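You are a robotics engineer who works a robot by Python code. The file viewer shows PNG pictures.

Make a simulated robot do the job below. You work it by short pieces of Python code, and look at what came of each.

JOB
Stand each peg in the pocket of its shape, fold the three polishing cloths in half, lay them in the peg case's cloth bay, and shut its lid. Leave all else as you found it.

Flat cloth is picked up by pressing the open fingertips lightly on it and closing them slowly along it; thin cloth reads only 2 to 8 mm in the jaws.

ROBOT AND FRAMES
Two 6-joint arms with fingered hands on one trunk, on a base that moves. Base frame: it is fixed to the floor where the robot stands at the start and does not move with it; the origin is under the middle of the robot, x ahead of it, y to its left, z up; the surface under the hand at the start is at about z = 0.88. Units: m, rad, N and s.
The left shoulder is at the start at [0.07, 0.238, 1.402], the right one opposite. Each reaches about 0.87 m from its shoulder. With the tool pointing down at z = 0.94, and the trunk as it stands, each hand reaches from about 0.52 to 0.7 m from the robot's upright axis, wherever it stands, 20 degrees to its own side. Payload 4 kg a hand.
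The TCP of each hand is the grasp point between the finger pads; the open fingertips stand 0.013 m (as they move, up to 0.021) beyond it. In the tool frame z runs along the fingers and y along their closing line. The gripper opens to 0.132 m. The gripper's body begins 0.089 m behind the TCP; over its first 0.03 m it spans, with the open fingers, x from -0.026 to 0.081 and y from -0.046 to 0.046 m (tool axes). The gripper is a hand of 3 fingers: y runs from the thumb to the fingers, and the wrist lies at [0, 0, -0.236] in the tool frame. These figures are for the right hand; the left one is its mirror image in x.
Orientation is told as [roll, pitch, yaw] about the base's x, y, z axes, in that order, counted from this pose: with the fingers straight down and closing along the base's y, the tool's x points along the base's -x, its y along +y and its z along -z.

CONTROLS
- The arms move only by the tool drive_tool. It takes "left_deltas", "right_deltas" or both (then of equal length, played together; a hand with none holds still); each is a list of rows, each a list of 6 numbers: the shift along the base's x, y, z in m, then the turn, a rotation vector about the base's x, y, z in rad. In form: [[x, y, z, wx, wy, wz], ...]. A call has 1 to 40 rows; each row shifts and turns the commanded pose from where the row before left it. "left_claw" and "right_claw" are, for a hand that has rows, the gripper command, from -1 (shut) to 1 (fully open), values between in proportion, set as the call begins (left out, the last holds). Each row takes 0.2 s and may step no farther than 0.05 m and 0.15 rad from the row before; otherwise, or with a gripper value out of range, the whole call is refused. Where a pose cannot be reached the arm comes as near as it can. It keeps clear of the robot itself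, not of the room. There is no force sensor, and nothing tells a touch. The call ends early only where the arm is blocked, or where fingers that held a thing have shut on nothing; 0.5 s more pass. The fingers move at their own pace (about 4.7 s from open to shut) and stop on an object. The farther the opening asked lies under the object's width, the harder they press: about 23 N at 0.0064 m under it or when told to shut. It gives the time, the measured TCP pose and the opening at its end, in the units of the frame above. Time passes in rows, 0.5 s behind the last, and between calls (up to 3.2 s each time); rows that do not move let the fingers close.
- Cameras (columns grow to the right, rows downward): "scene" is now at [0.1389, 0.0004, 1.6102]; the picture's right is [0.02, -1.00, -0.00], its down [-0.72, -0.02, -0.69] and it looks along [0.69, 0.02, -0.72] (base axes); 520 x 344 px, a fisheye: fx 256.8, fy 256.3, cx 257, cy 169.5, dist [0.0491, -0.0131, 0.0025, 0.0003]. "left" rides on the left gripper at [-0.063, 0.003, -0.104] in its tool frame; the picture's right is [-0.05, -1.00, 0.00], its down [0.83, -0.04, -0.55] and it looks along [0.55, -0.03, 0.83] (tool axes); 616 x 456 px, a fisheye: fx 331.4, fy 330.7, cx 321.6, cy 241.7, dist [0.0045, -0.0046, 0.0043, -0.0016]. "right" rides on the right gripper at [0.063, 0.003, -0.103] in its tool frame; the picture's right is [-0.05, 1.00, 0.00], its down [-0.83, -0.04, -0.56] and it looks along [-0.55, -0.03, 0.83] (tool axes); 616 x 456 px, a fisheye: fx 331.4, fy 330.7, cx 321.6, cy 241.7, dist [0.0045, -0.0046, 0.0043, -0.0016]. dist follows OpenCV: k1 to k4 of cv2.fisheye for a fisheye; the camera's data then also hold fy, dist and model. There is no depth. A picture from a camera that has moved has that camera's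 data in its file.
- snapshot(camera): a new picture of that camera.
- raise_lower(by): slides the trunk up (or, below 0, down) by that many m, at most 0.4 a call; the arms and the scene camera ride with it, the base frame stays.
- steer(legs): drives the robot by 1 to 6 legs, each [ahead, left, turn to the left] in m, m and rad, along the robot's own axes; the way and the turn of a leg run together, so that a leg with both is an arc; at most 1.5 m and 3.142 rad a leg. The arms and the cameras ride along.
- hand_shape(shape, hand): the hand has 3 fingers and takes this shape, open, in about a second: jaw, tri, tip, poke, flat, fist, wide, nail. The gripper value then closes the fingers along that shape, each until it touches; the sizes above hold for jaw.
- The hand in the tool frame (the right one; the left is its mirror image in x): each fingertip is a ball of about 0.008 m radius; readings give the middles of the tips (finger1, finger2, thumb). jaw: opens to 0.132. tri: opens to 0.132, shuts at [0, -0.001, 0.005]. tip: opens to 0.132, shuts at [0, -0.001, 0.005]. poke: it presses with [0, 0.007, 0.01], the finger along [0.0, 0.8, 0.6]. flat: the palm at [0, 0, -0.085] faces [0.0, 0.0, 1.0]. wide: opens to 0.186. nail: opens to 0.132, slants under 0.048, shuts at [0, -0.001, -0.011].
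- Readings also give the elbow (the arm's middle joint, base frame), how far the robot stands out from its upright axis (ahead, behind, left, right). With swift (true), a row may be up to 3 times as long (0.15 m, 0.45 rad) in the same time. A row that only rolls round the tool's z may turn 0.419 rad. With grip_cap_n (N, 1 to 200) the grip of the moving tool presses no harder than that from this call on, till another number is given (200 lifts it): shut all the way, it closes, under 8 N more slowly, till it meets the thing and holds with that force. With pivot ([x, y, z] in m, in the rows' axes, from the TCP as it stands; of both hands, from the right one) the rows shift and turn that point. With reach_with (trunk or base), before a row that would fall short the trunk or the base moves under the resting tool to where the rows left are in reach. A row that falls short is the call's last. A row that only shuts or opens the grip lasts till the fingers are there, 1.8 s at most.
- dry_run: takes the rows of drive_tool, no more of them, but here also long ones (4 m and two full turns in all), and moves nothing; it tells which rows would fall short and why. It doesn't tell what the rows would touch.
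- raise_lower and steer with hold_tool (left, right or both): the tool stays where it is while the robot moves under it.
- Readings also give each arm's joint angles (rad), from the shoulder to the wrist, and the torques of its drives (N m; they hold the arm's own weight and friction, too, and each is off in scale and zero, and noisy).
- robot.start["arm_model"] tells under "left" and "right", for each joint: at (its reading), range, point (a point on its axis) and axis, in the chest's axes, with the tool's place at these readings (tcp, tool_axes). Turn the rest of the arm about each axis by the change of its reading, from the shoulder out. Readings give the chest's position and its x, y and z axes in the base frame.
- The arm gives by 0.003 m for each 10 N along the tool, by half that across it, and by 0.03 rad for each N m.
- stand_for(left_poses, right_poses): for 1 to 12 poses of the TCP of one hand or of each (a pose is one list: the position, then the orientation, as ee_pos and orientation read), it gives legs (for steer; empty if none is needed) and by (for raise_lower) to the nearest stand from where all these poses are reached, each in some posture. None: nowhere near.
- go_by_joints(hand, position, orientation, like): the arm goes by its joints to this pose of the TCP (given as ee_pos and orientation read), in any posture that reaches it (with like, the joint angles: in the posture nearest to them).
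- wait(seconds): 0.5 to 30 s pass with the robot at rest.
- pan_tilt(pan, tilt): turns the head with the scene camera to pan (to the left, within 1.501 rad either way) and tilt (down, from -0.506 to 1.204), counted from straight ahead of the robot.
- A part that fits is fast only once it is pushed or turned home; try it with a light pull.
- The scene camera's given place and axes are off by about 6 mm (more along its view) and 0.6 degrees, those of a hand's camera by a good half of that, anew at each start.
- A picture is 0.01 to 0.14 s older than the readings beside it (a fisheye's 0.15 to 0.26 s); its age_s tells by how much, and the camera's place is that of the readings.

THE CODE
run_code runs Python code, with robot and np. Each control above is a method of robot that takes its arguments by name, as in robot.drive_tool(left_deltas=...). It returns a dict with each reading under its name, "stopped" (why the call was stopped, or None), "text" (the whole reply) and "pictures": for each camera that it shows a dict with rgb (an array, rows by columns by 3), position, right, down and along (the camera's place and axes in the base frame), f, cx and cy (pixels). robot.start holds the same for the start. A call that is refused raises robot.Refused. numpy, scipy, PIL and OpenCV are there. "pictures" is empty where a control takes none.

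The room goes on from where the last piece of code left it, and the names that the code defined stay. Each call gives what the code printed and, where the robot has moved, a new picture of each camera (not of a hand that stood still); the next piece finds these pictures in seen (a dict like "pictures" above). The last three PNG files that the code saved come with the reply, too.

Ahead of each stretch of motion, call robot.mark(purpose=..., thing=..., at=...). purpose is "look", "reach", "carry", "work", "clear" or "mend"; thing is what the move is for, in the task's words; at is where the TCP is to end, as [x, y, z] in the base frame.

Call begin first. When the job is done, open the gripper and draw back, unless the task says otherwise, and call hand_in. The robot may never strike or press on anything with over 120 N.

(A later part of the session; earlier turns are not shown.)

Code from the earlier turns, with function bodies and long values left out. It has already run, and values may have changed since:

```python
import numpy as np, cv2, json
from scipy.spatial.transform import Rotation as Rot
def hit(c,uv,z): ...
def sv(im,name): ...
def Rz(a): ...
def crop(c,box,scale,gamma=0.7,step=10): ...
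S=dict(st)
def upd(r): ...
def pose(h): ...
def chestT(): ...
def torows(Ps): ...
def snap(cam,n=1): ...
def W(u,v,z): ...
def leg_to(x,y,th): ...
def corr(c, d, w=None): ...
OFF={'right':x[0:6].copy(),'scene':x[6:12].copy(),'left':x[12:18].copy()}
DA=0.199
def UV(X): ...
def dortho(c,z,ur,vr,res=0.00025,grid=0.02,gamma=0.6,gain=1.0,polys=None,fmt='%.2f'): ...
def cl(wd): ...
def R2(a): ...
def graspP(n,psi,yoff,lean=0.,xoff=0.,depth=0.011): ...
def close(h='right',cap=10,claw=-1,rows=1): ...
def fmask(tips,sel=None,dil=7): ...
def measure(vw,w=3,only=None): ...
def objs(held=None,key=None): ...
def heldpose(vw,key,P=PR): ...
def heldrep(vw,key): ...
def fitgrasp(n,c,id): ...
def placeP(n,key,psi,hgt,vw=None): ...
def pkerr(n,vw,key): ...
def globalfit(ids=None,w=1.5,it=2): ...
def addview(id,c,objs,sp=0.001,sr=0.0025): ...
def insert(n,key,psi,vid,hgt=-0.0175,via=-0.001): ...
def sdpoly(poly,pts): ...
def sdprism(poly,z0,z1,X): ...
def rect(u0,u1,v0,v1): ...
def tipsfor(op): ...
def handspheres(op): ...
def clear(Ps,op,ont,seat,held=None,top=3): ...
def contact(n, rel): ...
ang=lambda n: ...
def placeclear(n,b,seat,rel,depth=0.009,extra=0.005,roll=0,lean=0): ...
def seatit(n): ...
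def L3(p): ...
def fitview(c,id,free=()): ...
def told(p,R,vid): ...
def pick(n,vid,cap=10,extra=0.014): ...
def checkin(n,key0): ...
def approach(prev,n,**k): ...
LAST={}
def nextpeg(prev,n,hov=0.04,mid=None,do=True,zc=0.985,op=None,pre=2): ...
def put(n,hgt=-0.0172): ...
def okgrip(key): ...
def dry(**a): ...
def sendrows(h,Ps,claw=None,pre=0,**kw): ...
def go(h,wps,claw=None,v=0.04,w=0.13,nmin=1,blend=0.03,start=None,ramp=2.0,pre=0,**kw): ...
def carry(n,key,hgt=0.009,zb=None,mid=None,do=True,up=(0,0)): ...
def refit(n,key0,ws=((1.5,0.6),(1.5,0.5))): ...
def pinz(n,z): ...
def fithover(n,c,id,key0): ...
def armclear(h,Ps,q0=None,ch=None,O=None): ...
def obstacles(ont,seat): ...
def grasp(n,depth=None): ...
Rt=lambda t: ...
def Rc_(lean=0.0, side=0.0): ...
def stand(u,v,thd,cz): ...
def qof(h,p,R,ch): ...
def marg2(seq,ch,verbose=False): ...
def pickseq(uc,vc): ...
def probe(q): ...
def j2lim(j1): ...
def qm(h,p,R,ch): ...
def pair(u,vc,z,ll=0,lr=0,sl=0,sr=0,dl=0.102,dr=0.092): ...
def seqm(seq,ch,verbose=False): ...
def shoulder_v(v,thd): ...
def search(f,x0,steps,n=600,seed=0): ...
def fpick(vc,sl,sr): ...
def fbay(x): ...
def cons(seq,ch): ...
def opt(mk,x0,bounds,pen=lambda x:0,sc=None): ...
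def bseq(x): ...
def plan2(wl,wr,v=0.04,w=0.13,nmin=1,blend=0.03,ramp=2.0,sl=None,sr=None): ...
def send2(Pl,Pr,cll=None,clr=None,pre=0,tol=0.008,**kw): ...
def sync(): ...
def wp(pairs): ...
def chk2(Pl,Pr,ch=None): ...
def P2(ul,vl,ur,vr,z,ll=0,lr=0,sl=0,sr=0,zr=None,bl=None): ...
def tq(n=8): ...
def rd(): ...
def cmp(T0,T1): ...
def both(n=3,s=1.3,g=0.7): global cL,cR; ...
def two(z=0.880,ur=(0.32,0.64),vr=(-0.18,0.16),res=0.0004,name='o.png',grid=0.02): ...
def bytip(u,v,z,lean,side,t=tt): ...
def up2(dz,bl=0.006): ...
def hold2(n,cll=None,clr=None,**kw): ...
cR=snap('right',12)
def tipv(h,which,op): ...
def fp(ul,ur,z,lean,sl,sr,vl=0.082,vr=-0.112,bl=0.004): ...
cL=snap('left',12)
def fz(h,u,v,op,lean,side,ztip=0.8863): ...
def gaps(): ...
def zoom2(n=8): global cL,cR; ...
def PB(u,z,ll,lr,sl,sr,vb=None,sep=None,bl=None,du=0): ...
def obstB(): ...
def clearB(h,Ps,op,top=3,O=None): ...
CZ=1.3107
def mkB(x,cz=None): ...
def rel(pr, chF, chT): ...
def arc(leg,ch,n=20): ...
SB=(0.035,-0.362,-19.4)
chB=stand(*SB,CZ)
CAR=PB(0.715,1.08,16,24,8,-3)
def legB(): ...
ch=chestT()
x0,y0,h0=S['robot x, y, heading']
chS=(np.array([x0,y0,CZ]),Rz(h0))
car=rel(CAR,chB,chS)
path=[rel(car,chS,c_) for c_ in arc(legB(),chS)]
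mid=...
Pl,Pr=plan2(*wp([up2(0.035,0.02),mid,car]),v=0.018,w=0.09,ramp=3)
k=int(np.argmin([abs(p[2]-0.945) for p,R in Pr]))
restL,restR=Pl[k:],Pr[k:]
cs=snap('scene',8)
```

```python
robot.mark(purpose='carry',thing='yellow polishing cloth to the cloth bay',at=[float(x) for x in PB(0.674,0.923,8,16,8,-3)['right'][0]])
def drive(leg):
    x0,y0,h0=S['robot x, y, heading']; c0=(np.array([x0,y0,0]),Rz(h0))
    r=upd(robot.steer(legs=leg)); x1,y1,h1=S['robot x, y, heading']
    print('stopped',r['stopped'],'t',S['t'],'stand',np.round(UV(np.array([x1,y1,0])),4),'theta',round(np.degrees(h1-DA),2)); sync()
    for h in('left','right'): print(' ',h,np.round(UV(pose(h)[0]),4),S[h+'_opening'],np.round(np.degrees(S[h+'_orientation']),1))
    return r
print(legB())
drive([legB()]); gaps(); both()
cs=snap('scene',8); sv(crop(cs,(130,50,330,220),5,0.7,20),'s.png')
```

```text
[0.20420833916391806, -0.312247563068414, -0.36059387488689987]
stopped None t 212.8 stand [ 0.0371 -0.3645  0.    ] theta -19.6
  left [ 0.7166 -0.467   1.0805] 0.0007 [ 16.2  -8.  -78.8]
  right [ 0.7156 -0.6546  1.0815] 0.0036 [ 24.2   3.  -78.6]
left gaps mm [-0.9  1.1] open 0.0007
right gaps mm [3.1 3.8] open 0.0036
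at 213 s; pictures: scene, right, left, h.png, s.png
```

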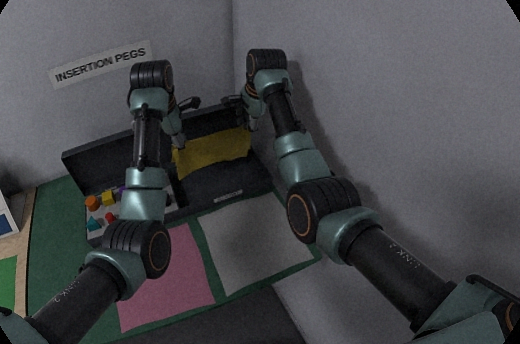

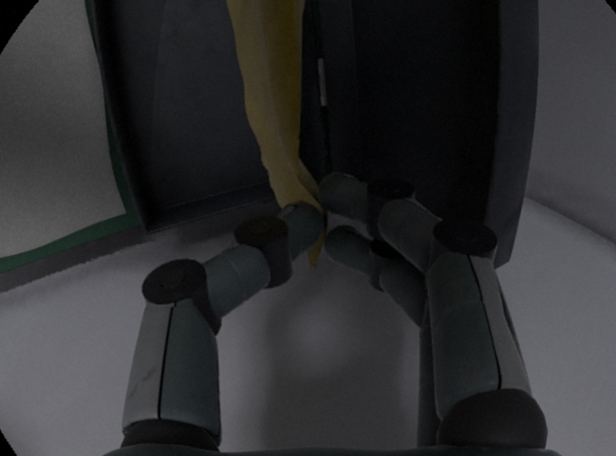

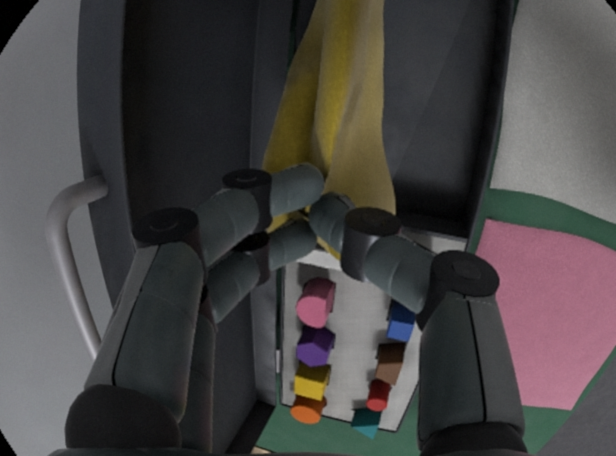

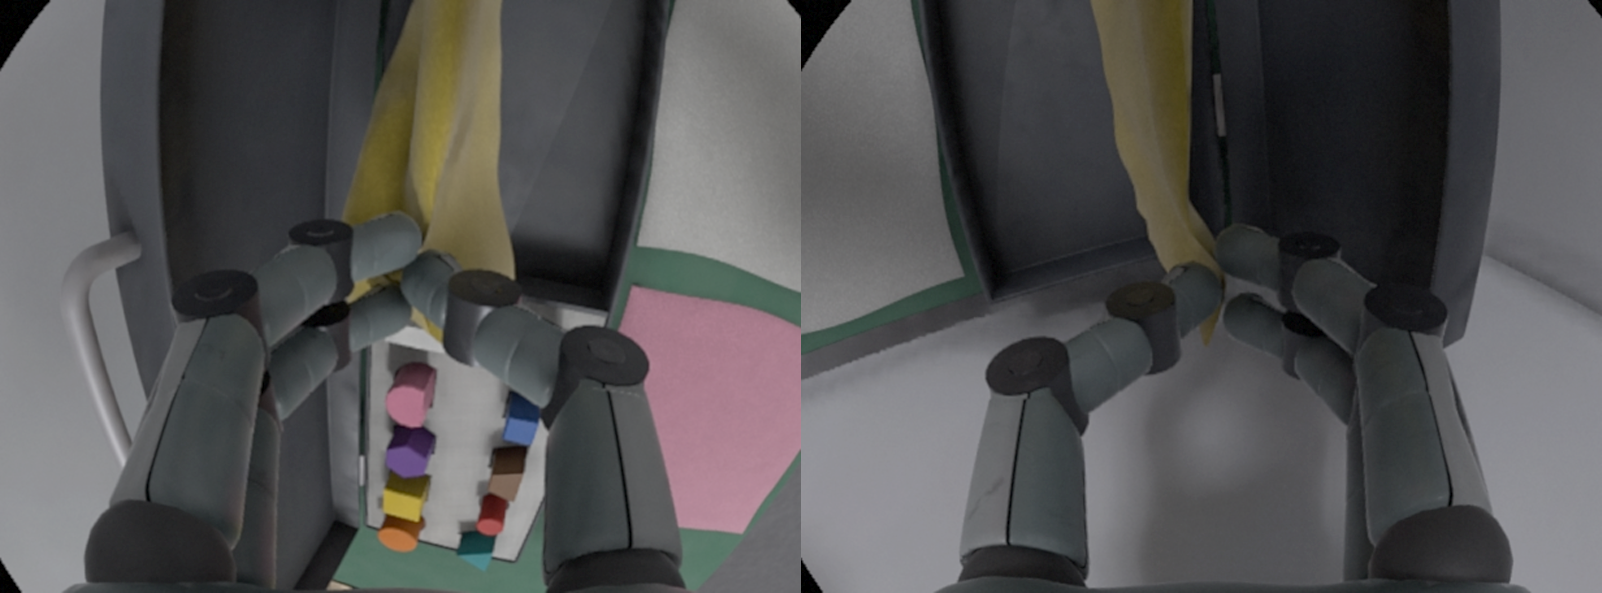

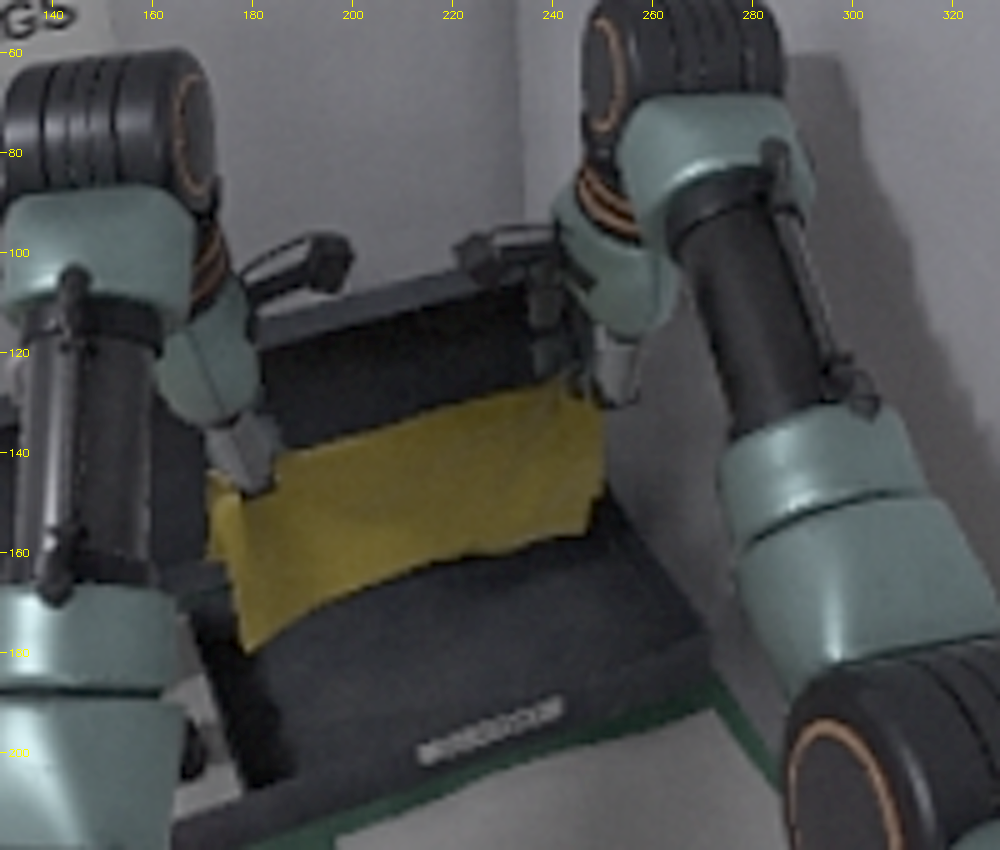

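```python
cl_=corr(cL,OFF['left']); cr_=corr(cR,OFF['right']); csc=corr(cs,OFF['scene'])
for z in(0.965,0.975,0.985):
    print('z',z)
    print('  left near edge',[np.round(UV(hit(cl_,np.array(q,float),z))[:2],3).tolist() for q in[(384,5),(384,100),(386,160),(395,208)]])
    print('  left far edge',[np.round(UV(hit(cl_,np.array(q,float),z))[:2],3).tolist() for q in[(318,5),(296,60),(275,125),(265,165)]])
    print('  right near edge',[np.round(UV(hit(cr_,np.array(q,float),z))[:2],3).tolist() for q in[(228,5),(244,100),(262,160),(280,205)]])
    print('  scene',[np.round(UV(hit(csc,np.array(q,float),z))[:2],3).tolist() for q in[(179.5,180),(200,168),(220,161),(247,156.5),(250,148),(171.5,161)]])
a=dortho(cl_,0.9235,(0.58,0.84),(-0.74,-0.36),res=0.0004,gamma=0.5); b=dortho(cr_,0.9235,(0.58,0.84),(-0.74,-0.36),res=0.0004,gamma=0.45)
m=a.shape[1]//2; sv(np.hstack([a[:,:m],b[:,m:]]),'o.png')
```

```text
z 0.965
  left near edge [[0.717, -0.58], [0.71, -0.515], [0.704, -0.475], [0.692, -0.442]]
  left far edge [[0.761, -0.578], [0.773, -0.537], [0.785, -0.489], [0.792, -0.458]]
  right near edge [[0.713, -0.551], [0.716, -0.616], [0.722, -0.659], [0.73, -0.696]]
  scene [[0.691, -0.437], [0.712, -0.506], [0.715, -0.572], [0.699, -0.655], [0.731, -0.68], [0.78, -0.432]]
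z 0.975
  left near edge [[0.716, -0.577], [0.709, -0.515], [0.703, -0.477], [0.692, -0.445]]
  left far edge [[0.758, -0.575], [0.769, -0.536], [0.781, -0.49], [0.787, -0.461]]
  right near edge [[0.711, -0.554], [0.714, -0.615], [0.72, -0.656], [0.727, -0.691]]
  scene [[0.681, -0.436], [0.702, -0.505], [0.705, -0.569], [0.689, -0.651], [0.721, -0.675], [0.769, -0.431]]
z 0.985
  left near edge [[0.715, -0.574], [0.709, -0.515], [0.703, -0.478], [0.692, -0.449]]
  left far edge [[0.755, -0.572], [0.766, -0.535], [0.777, -0.492], [0.783, -0.463]]
  right near edge [[0.709, -0.556], [0.712, -0.614], [0.717, -0.653], [0.725, -0.687]]
  scene [[0.671, -0.436], [0.692, -0.503], [0.695, -0.566], [0.679, -0.646], [0.71, -0.671], [0.758, -0.431]]
at 213 s; pictures: o.png
```

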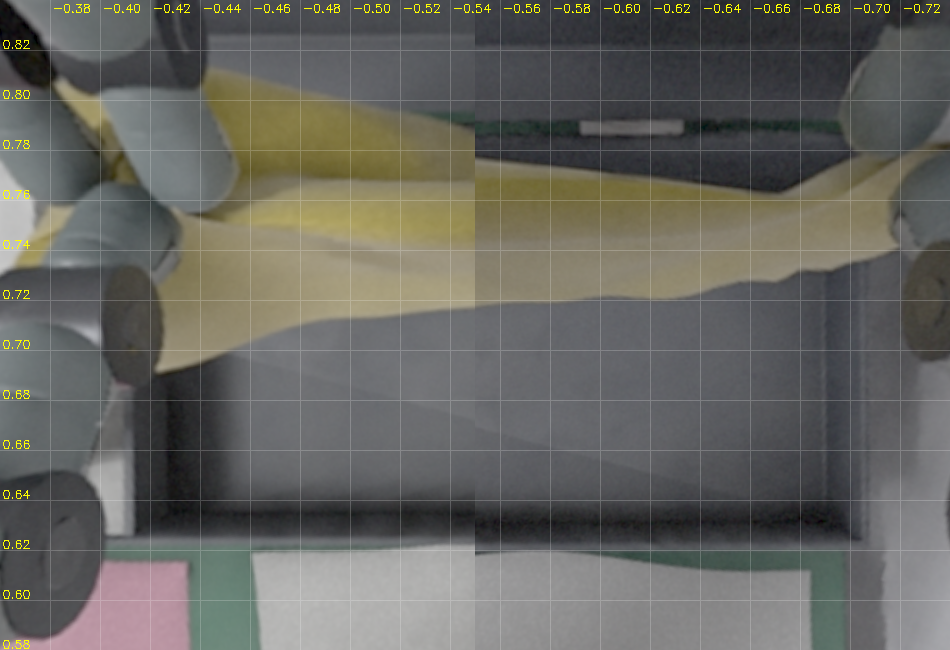

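```python
VB=-0.560; SEP=0.1876
TOUCH=PB(0.776,1.003,31,42,8,-3,bl=0.012)
MID=PB(0.712,0.948,17,27,8,-3,bl=0.03)
END=PB(0.652,0.937,7,14,9,-3)
Pl,Pr=plan2(*wp([PB(0.742,1.03,24,33,8,-3,bl=0.02),TOUCH,MID,END]),v=0.016,w=0.07,ramp=2); chk2(Pl,Pr)
print(robot.dry_run(left_deltas=torows(Pl),right_deltas=torows(Pr))['text'][:200])
print(clearB('left',Pl,0.003,4),clearB('right',Pr,0.004,4))
print(clearB('left',Pl[-1:],0.022,2),clearB('right',Pr[-1:],0.022,2))
print(np.round([UV(p)[[0,2]] for p,R in Pr],3).tolist())
```

```text
left rows 17 ok True margin 0.10 j7 0.42..0.44 maxstep 0.08 end [ 0.6  -0.25  0.    1.37 -0.13 -1.8   0.44]
   j2 margin 0.004  j6 min -1.91  j4 min 1.25
right rows 17 ok True margin 0.12 j7 -0.17..-0.12 maxstep 0.11 end [ 0.81 -0.27  0.    0.99 -0.1  -1.58 -0.17]
   j2 margin 0.037  j6 min -1.60  j4 min 0.84
every row is in reach
left fingertips at the last pose, as now bent (base frame): [[0.739, -0.34, 0.935], [0.736, -0.316, 0.932], [0.726, -0.33, 0.933]]
right fingertips at the last pose, as now bent 
[('lidtop', 9.9), ('front', 11.7), ('lidback', 21.7), ('handle', 25.2)] [('front', 9.7), ('lidtop', 19.0), ('lidright', 20.6), ('room', 26.2)]
[('front', 4.6), ('board', 36.4)] [('front', 3.3), ('room', 26.2)]
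[[0.716, 1.082], [0.718, 1.077], [0.724, 1.065], [0.731, 1.051], [0.739, 1.037], [0.749, 1.025], [0.761, 1.015], [0.771, 1.005], [0.764, 0.993], [0.752, 0.982], [0.74, 0.972], [0.728, 0.962], [0.715, 0.954], [0.701, 0.948], [0.686, 0.943], [0.67, 0.94], [0.657, 0.938], [0.652, 0.937]]
at 213 s; pictures: scene
```

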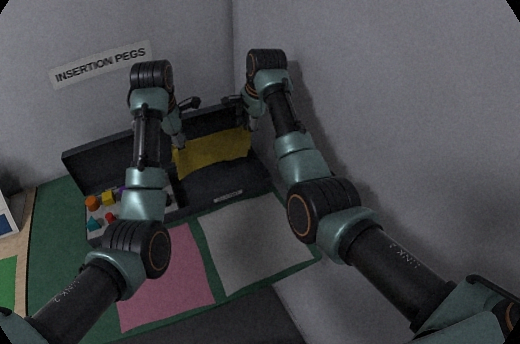

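```python
TOUCH=PB(0.776,1.003,31,42,8,-3)
Pl,Pr=plan2(*wp([PB(0.738,1.022,24,33,8,-3,bl=0.025),TOUCH]),v=0.017,w=0.07,ramp=2)
print(clearB('left',Pl,0.003,2),clearB('right',Pr,0.004,2))
send2(Pl,Pr); gaps()
def bayview(g=0.5,box=(150,80,310,220)):
    global cs
    both(4,1.3,g); cs=snap('scene',12); sv(crop(cs,box,6,0.6,20),'s.png')
bayview()
```

```text
[('lidtop', 8.4), ('lidback', 17.0)] [('lidtop', 17.2), ('lidright', 19.9)]
rows 8 stopped None t 215.4
  left uvz [ 0.7757 -0.4666  1.0028] err mm [-0.3 -0.4 -0.2] rot [0.09 0.02 0.27] open 0.0007 q [ 0.74 -0.23  0.    1.26 -0.29 -1.45  0.44]
  right uvz [ 0.7761 -0.6541  1.0027] err mm [ 0.1 -0.3 -0.3] rot [ 0.11 -0.09  0.1 ] open 0.0036 q [ 0.92 -0.28  0.    0.84 -0.   -1.05 -0.17]
left gaps mm [0.4 1.6] open 0.0007
right gaps mm [3.1 3.8] open 0.0036
at 215 s; pictures: scene, right, left, h.png, s.png
```

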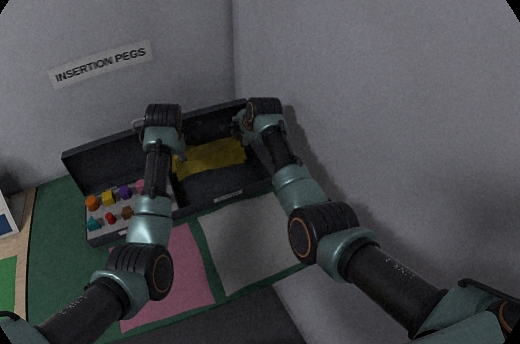

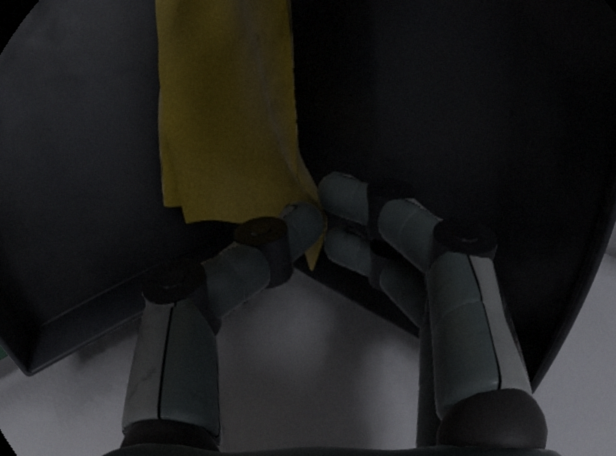

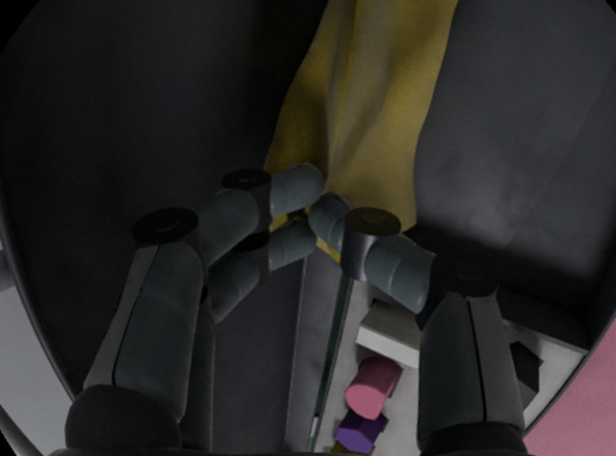

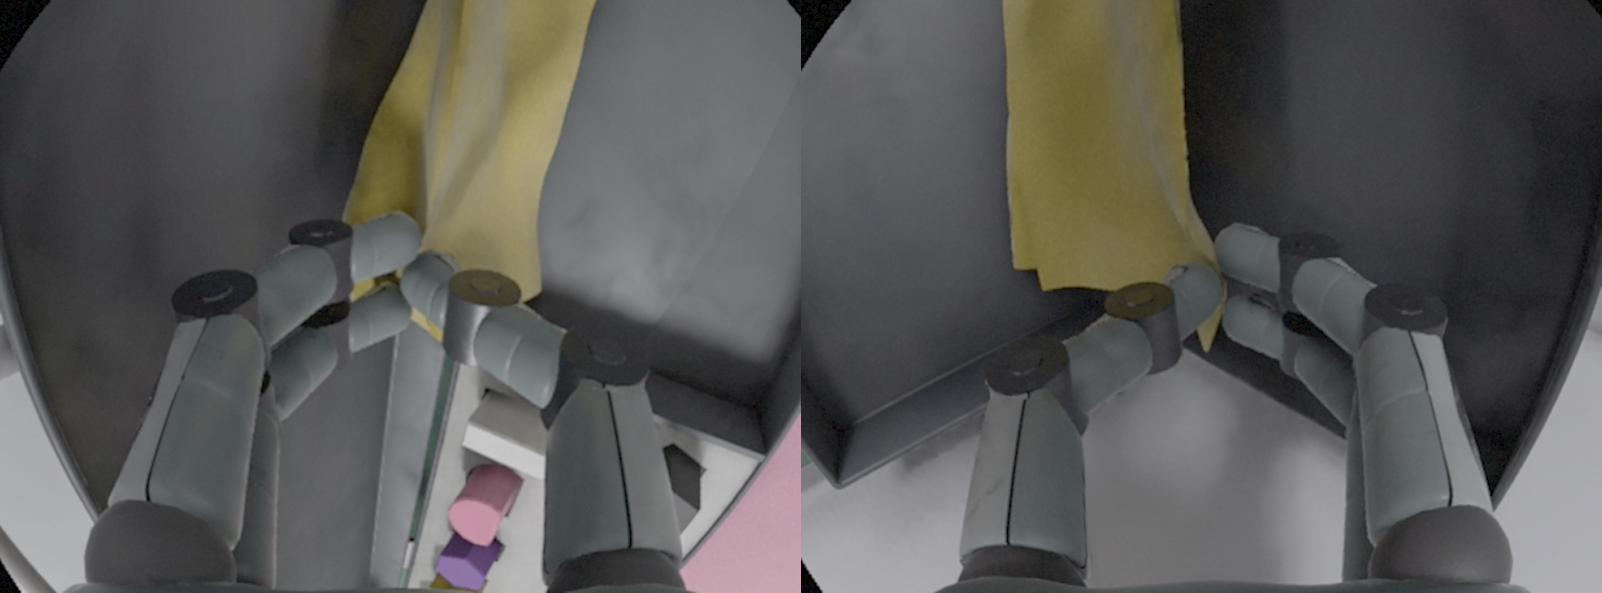

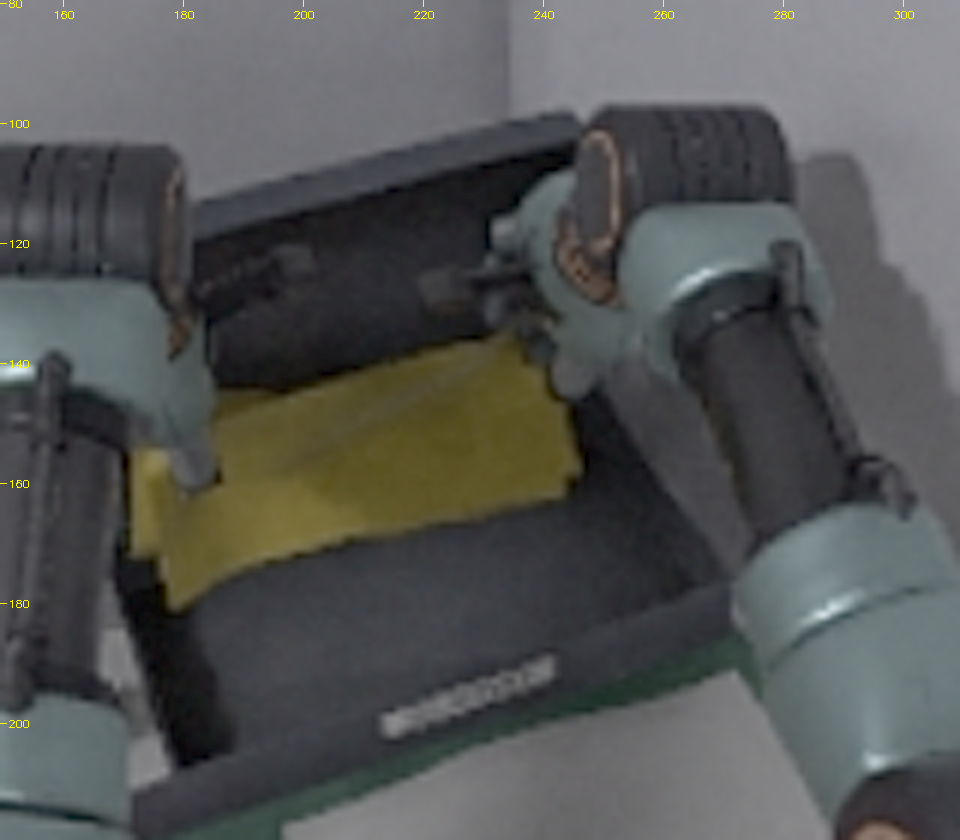

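```python
MID=PB(0.712,0.950,17,27,9,-3,bl=0.03); END=PB(0.652,0.937,7,14,12,-3)
Pl,Pr=plan2(*wp([MID,END]),v=0.014,w=0.07,ramp=1.5); chk2(Pl,Pr)
print(clearB('left',Pl,0.003,2),clearB('right',Pr,0.004,2))
send2(Pl,Pr); gaps(); bayview()
two(z=0.886,ur=(0.58,0.84),vr=(-0.74,-0.38),res=0.0004)
```

```text
left rows 12 ok True margin 0.17 j7 0.44..0.44 maxstep 0.04 end [ 0.58 -0.23  0.    1.4  -0.06 -1.79  0.44]
   j2 margin 0.023  j6 min -1.79  j4 min 1.24
right rows 12 ok True margin 0.13 j7 -0.17..-0.16 maxstep 0.06 end [ 0.81 -0.27  0.    0.98 -0.1  -1.58 -0.17]
   j2 margin 0.038  j6 min -1.58  j4 min 0.81
[('lidtop', 8.4), ('front', 11.7)] [('front', 9.7), ('lidtop', 17.2)]
rows 12 stopped None t 218.2
  left uvz [ 0.6518 -0.4657  0.9372] err mm [-0.2  0.5  0.2] rot [-0.07 -0.12  0.01] open 0.0007 q [ 0.57 -0.23  0.    1.42 -0.06 -1.8   0.44]
  right uvz [ 0.6514 -0.6536  0.9369] err mm [-0.6  0.2 -0.1] rot [ 0.05  0.21 -0.17] open 0.004 q [ 0.8  -0.28  0.    1.01 -0.1  -1.59 -0.17]
left gaps mm [0.4 1.6] open 0.0007
right gaps mm [3.1 3.8] open 0.004
at 218 s; pictures: scene, right, left, h.png, s.png, o.png
```

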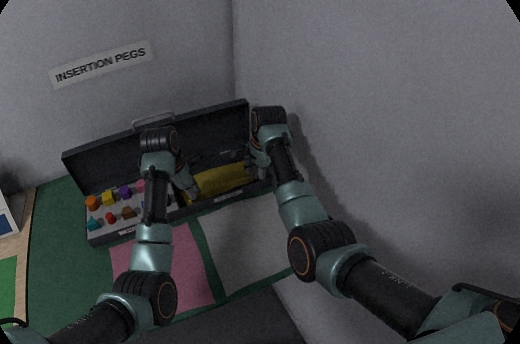

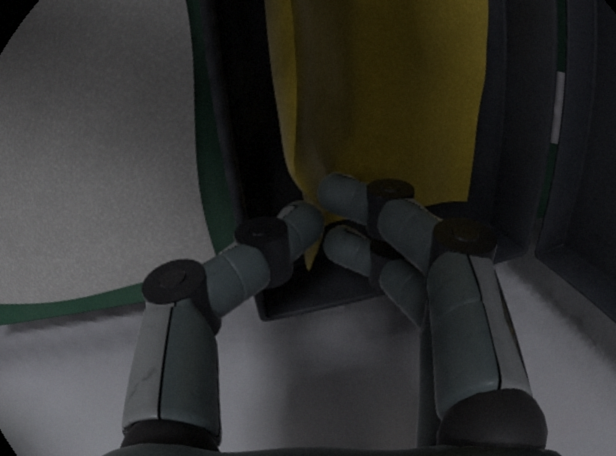

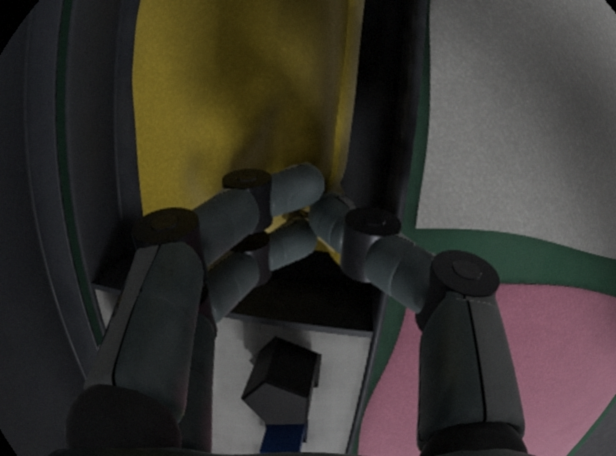

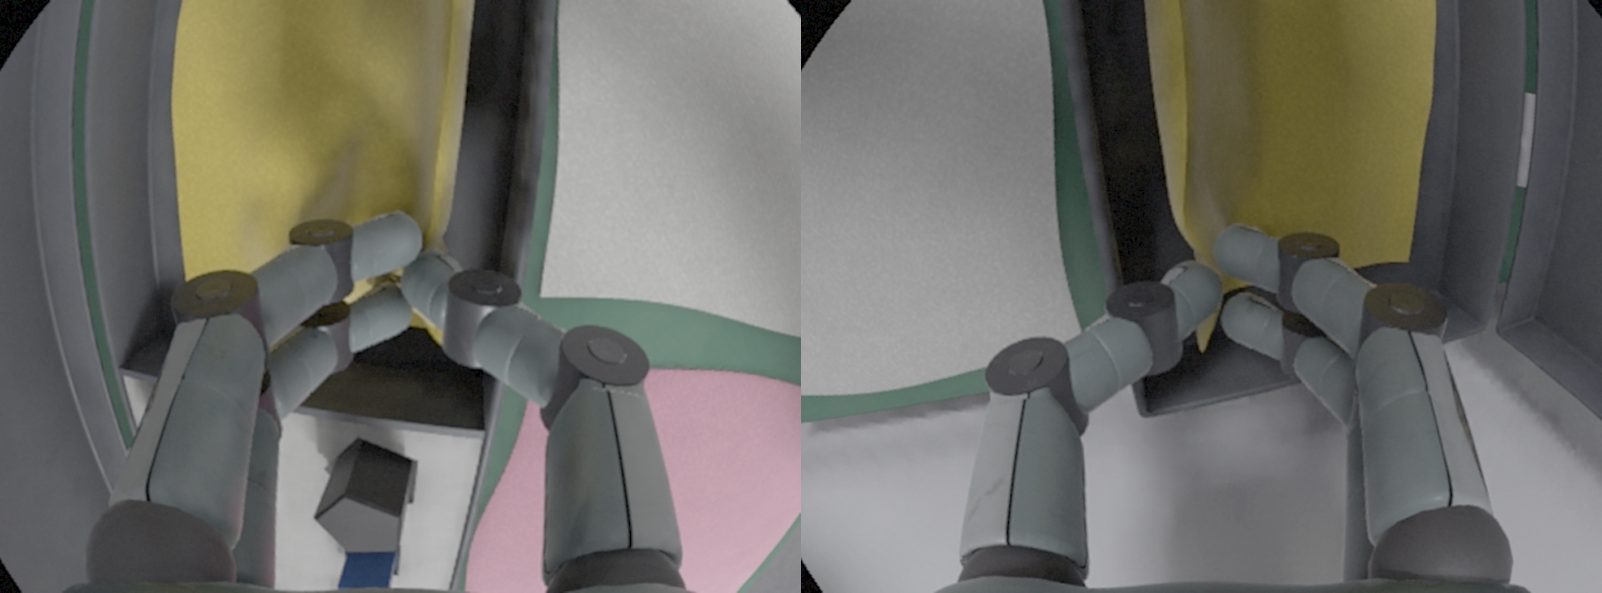

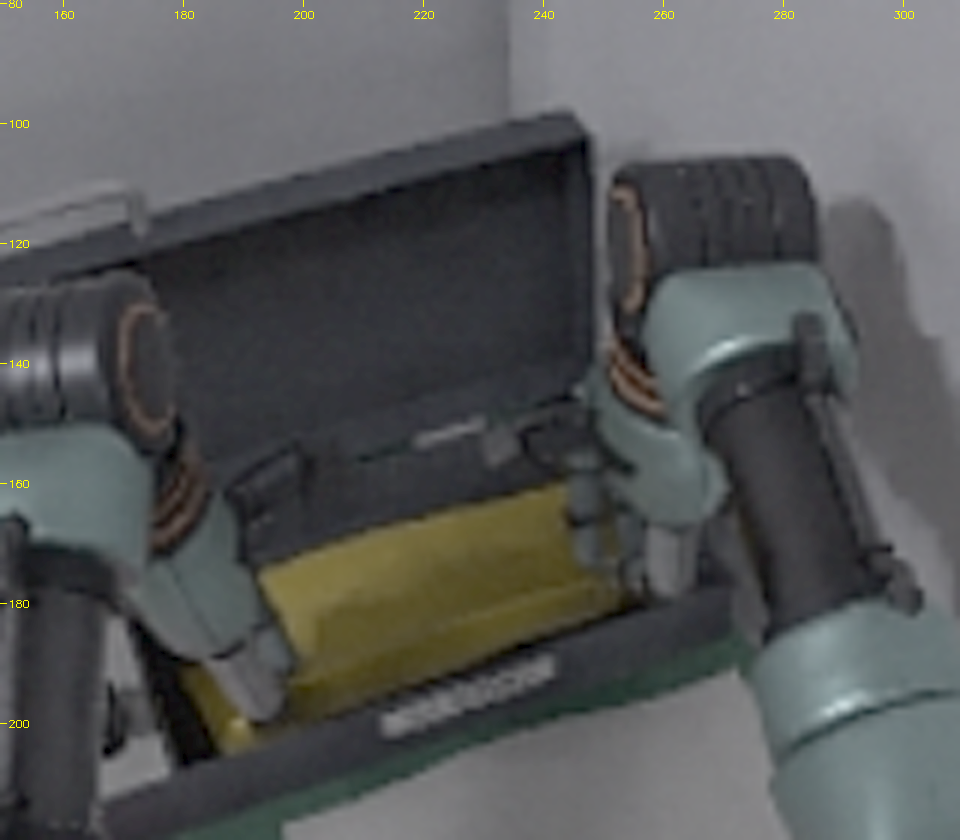

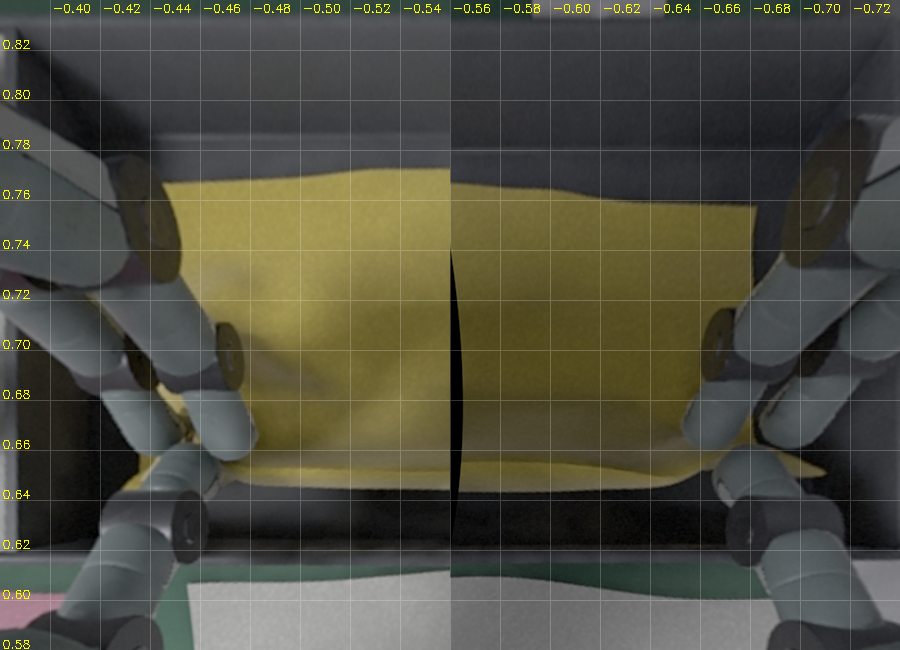

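```python
REL=PB(0.656,0.938,7,14,12,-3)
robot.mark(purpose='clear',thing='yellow polishing cloth',at=[float(x) for x in REL['right'][0]])
Pl,Pr=plan2(*wp([REL]),v=0.014,w=0.07,ramp=0.5,nmin=4)
print(clearB('left',Pl[-1:],0.024,1),clearB('right',Pr[-1:],0.024,1))
send2(Pl,Pr,cl(0.024),cl(0.024)); gaps(); bayview()
two(z=0.886,ur=(0.58,0.84),vr=(-0.74,-0.38),res=0.0004)
```

```text
[('front', 7.7)] [('front', 6.1)]
rows 4 stopped None t 219.6
  left uvz [ 0.6558 -0.4661  0.9376] err mm [-0.2  0.1 -0.4] rot [-0.09 -0.01 -0.01] open 0.0244 q [ 0.59 -0.22  0.    1.4  -0.05 -1.79  0.44]
  right uvz [ 0.6556 -0.6538  0.9383] err mm [-0.4 -0.   0.3] rot [ 0.05  0.21 -0.29] open 0.0228 q [ 0.82 -0.28  0.    0.98 -0.1  -1.58 -0.16]
left gaps mm [26.8 26.7] open 0.0244
right gaps mm [26.3 25.8] open 0.0228
at 220 s; pictures: scene, right, left, h.png, s.png, o.png
```

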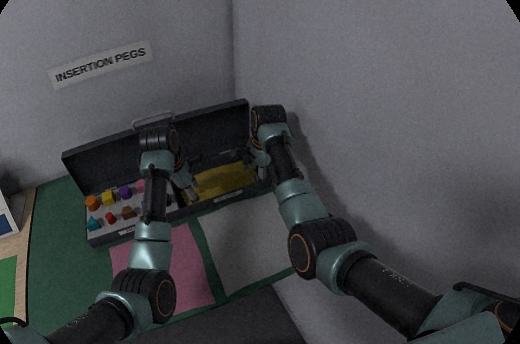

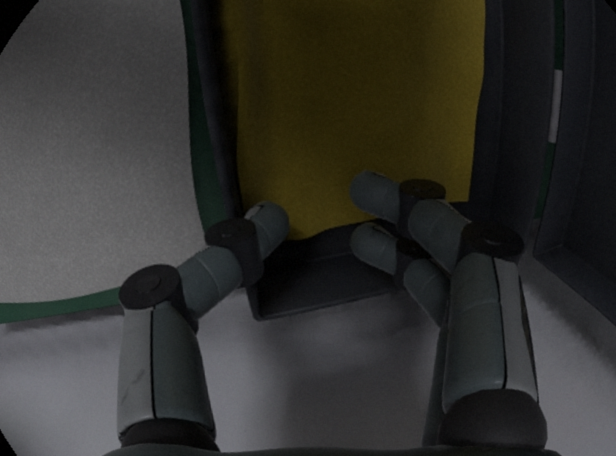

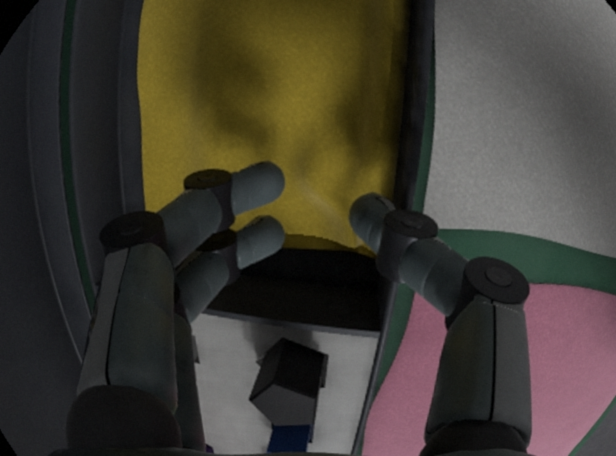

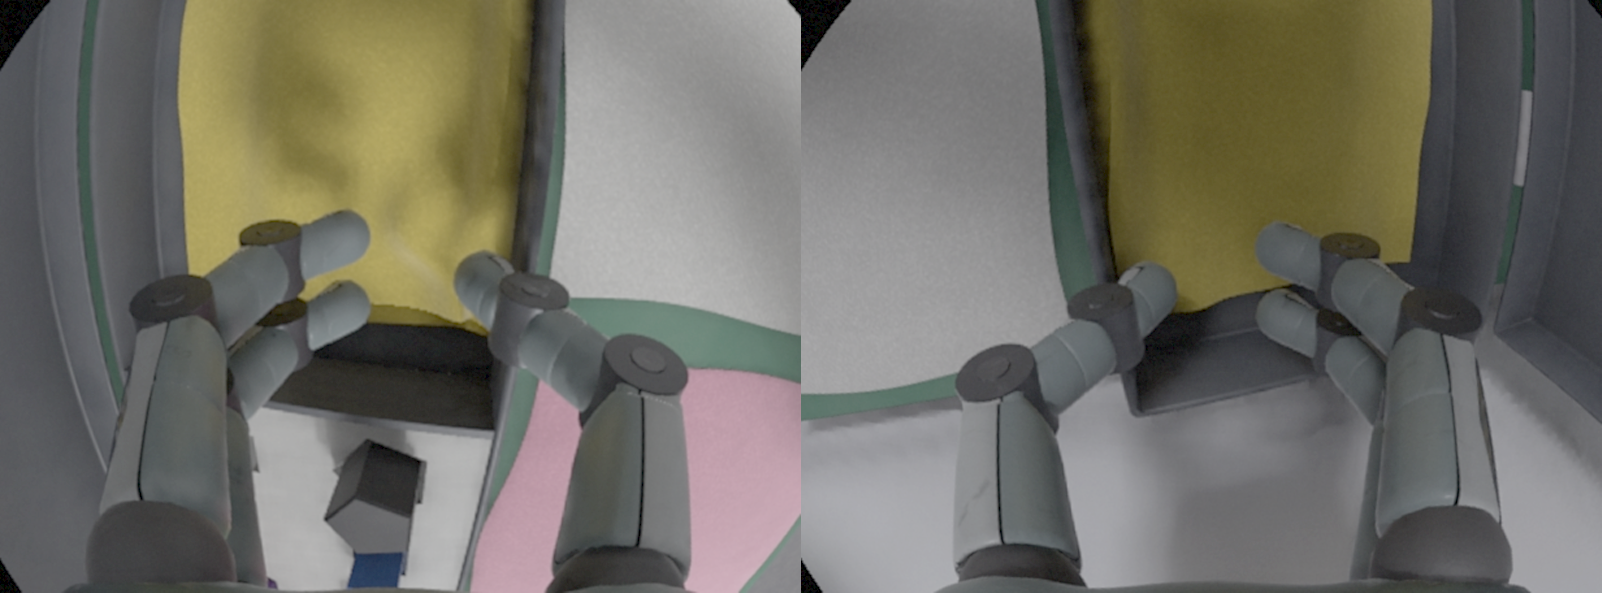

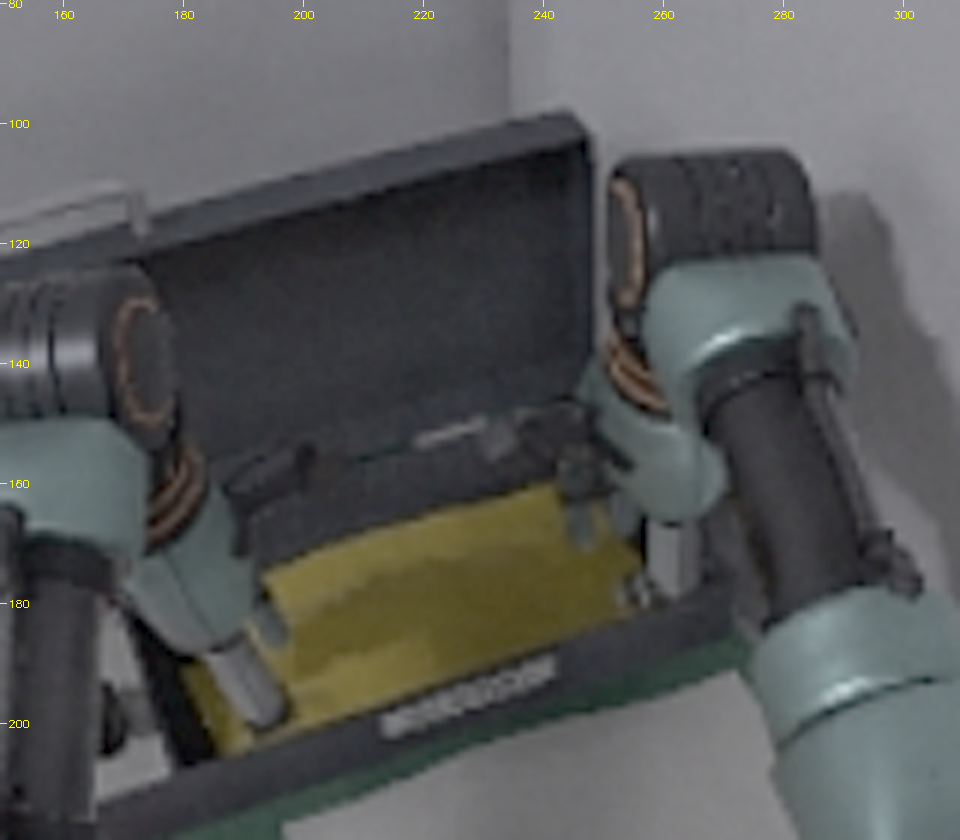

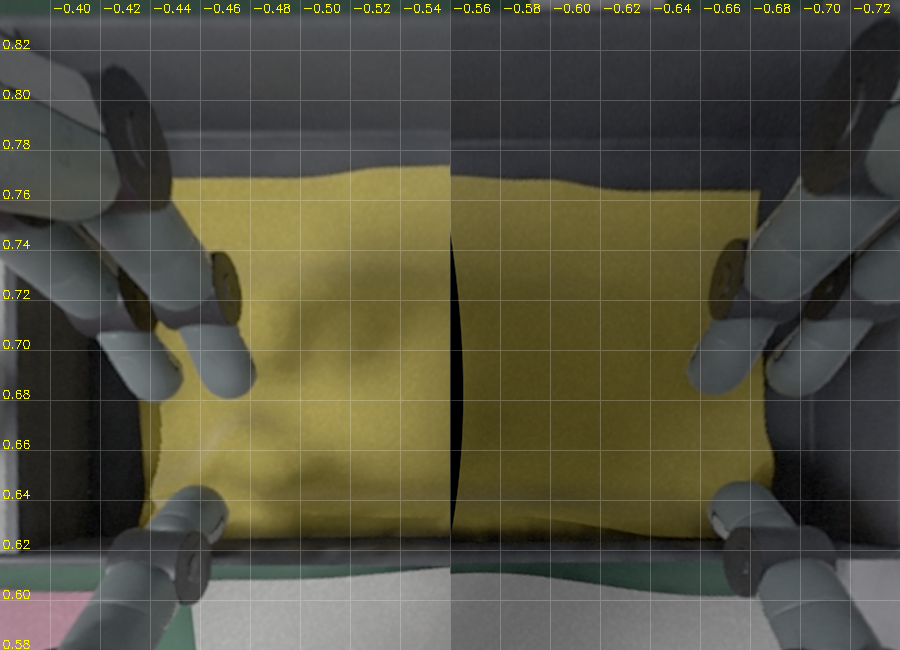

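```python
UP=PB(0.69,1.03,10,16,10,-3)
robot.mark(purpose='clear',thing='yellow polishing cloth',at=[float(x) for x in UP['right'][0]])
Pl,Pr=plan2(*wp([UP]),v=0.03,w=0.07,ramp=1.5); chk2(Pl,Pr)
send2(Pl,Pr,cl(0.034),cl(0.034))
cL=snap('left',12); cR=snap('right',16); cs=snap('scene',12)
def enh(im,k=1.0):
    g=im.astype(np.float32); return np.clip(g*k,0,255).astype(np.uint8)
a=dortho(corr(cL,OFF['left']),0.884,(0.60,0.80),(-0.58,-0.40),res=0.00025,gamma=0.6,gain=1.6); b=dortho(corr(cR,OFF['right']),0.884,(0.60,0.80),(-0.72,-0.54),res=0.00025,gamma=0.6,gain=3.0)
sv(np.hstack([a,b]),'o.png'); sv(crop(cs,(150,110,310,230),6,0.6,20),'s.png')
```

```text
left rows 5 ok True margin 0.09 j7 0.45..0.46 maxstep 0.05 end [ 0.79 -0.22  0.    1.35 -0.09 -1.91  0.46]
   j2 margin 0.033  j6 min -1.91  j4 min 1.35
right rows 5 ok True margin 0.12 j7 -0.16..-0.12 maxstep 0.06 end [ 1.04 -0.28  0.    0.86 -0.06 -1.64 -0.12]
   j2 margin 0.044  j6 min -1.64  j4 min 0.86
rows 5 stopped None t 221.7
  left uvz [ 0.6901 -0.4663  1.0298] err mm [ 0.1 -0.1 -0.2] rot [ 0.08  0.05 -0.13] open 0.0343 q [ 0.79 -0.22  0.    1.37 -0.09 -1.92  0.45]
  right uvz [ 0.6896 -0.6536  1.0294] err mm [-0.4  0.2 -0.6] rot [ 0.18  0.17 -0.18] open 0.0323 q [ 1.02 -0.28  0.    0.89 -0.06 -1.66 -0.12]
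at 222 s; pictures: scene, right, left, o.png, s.png
```

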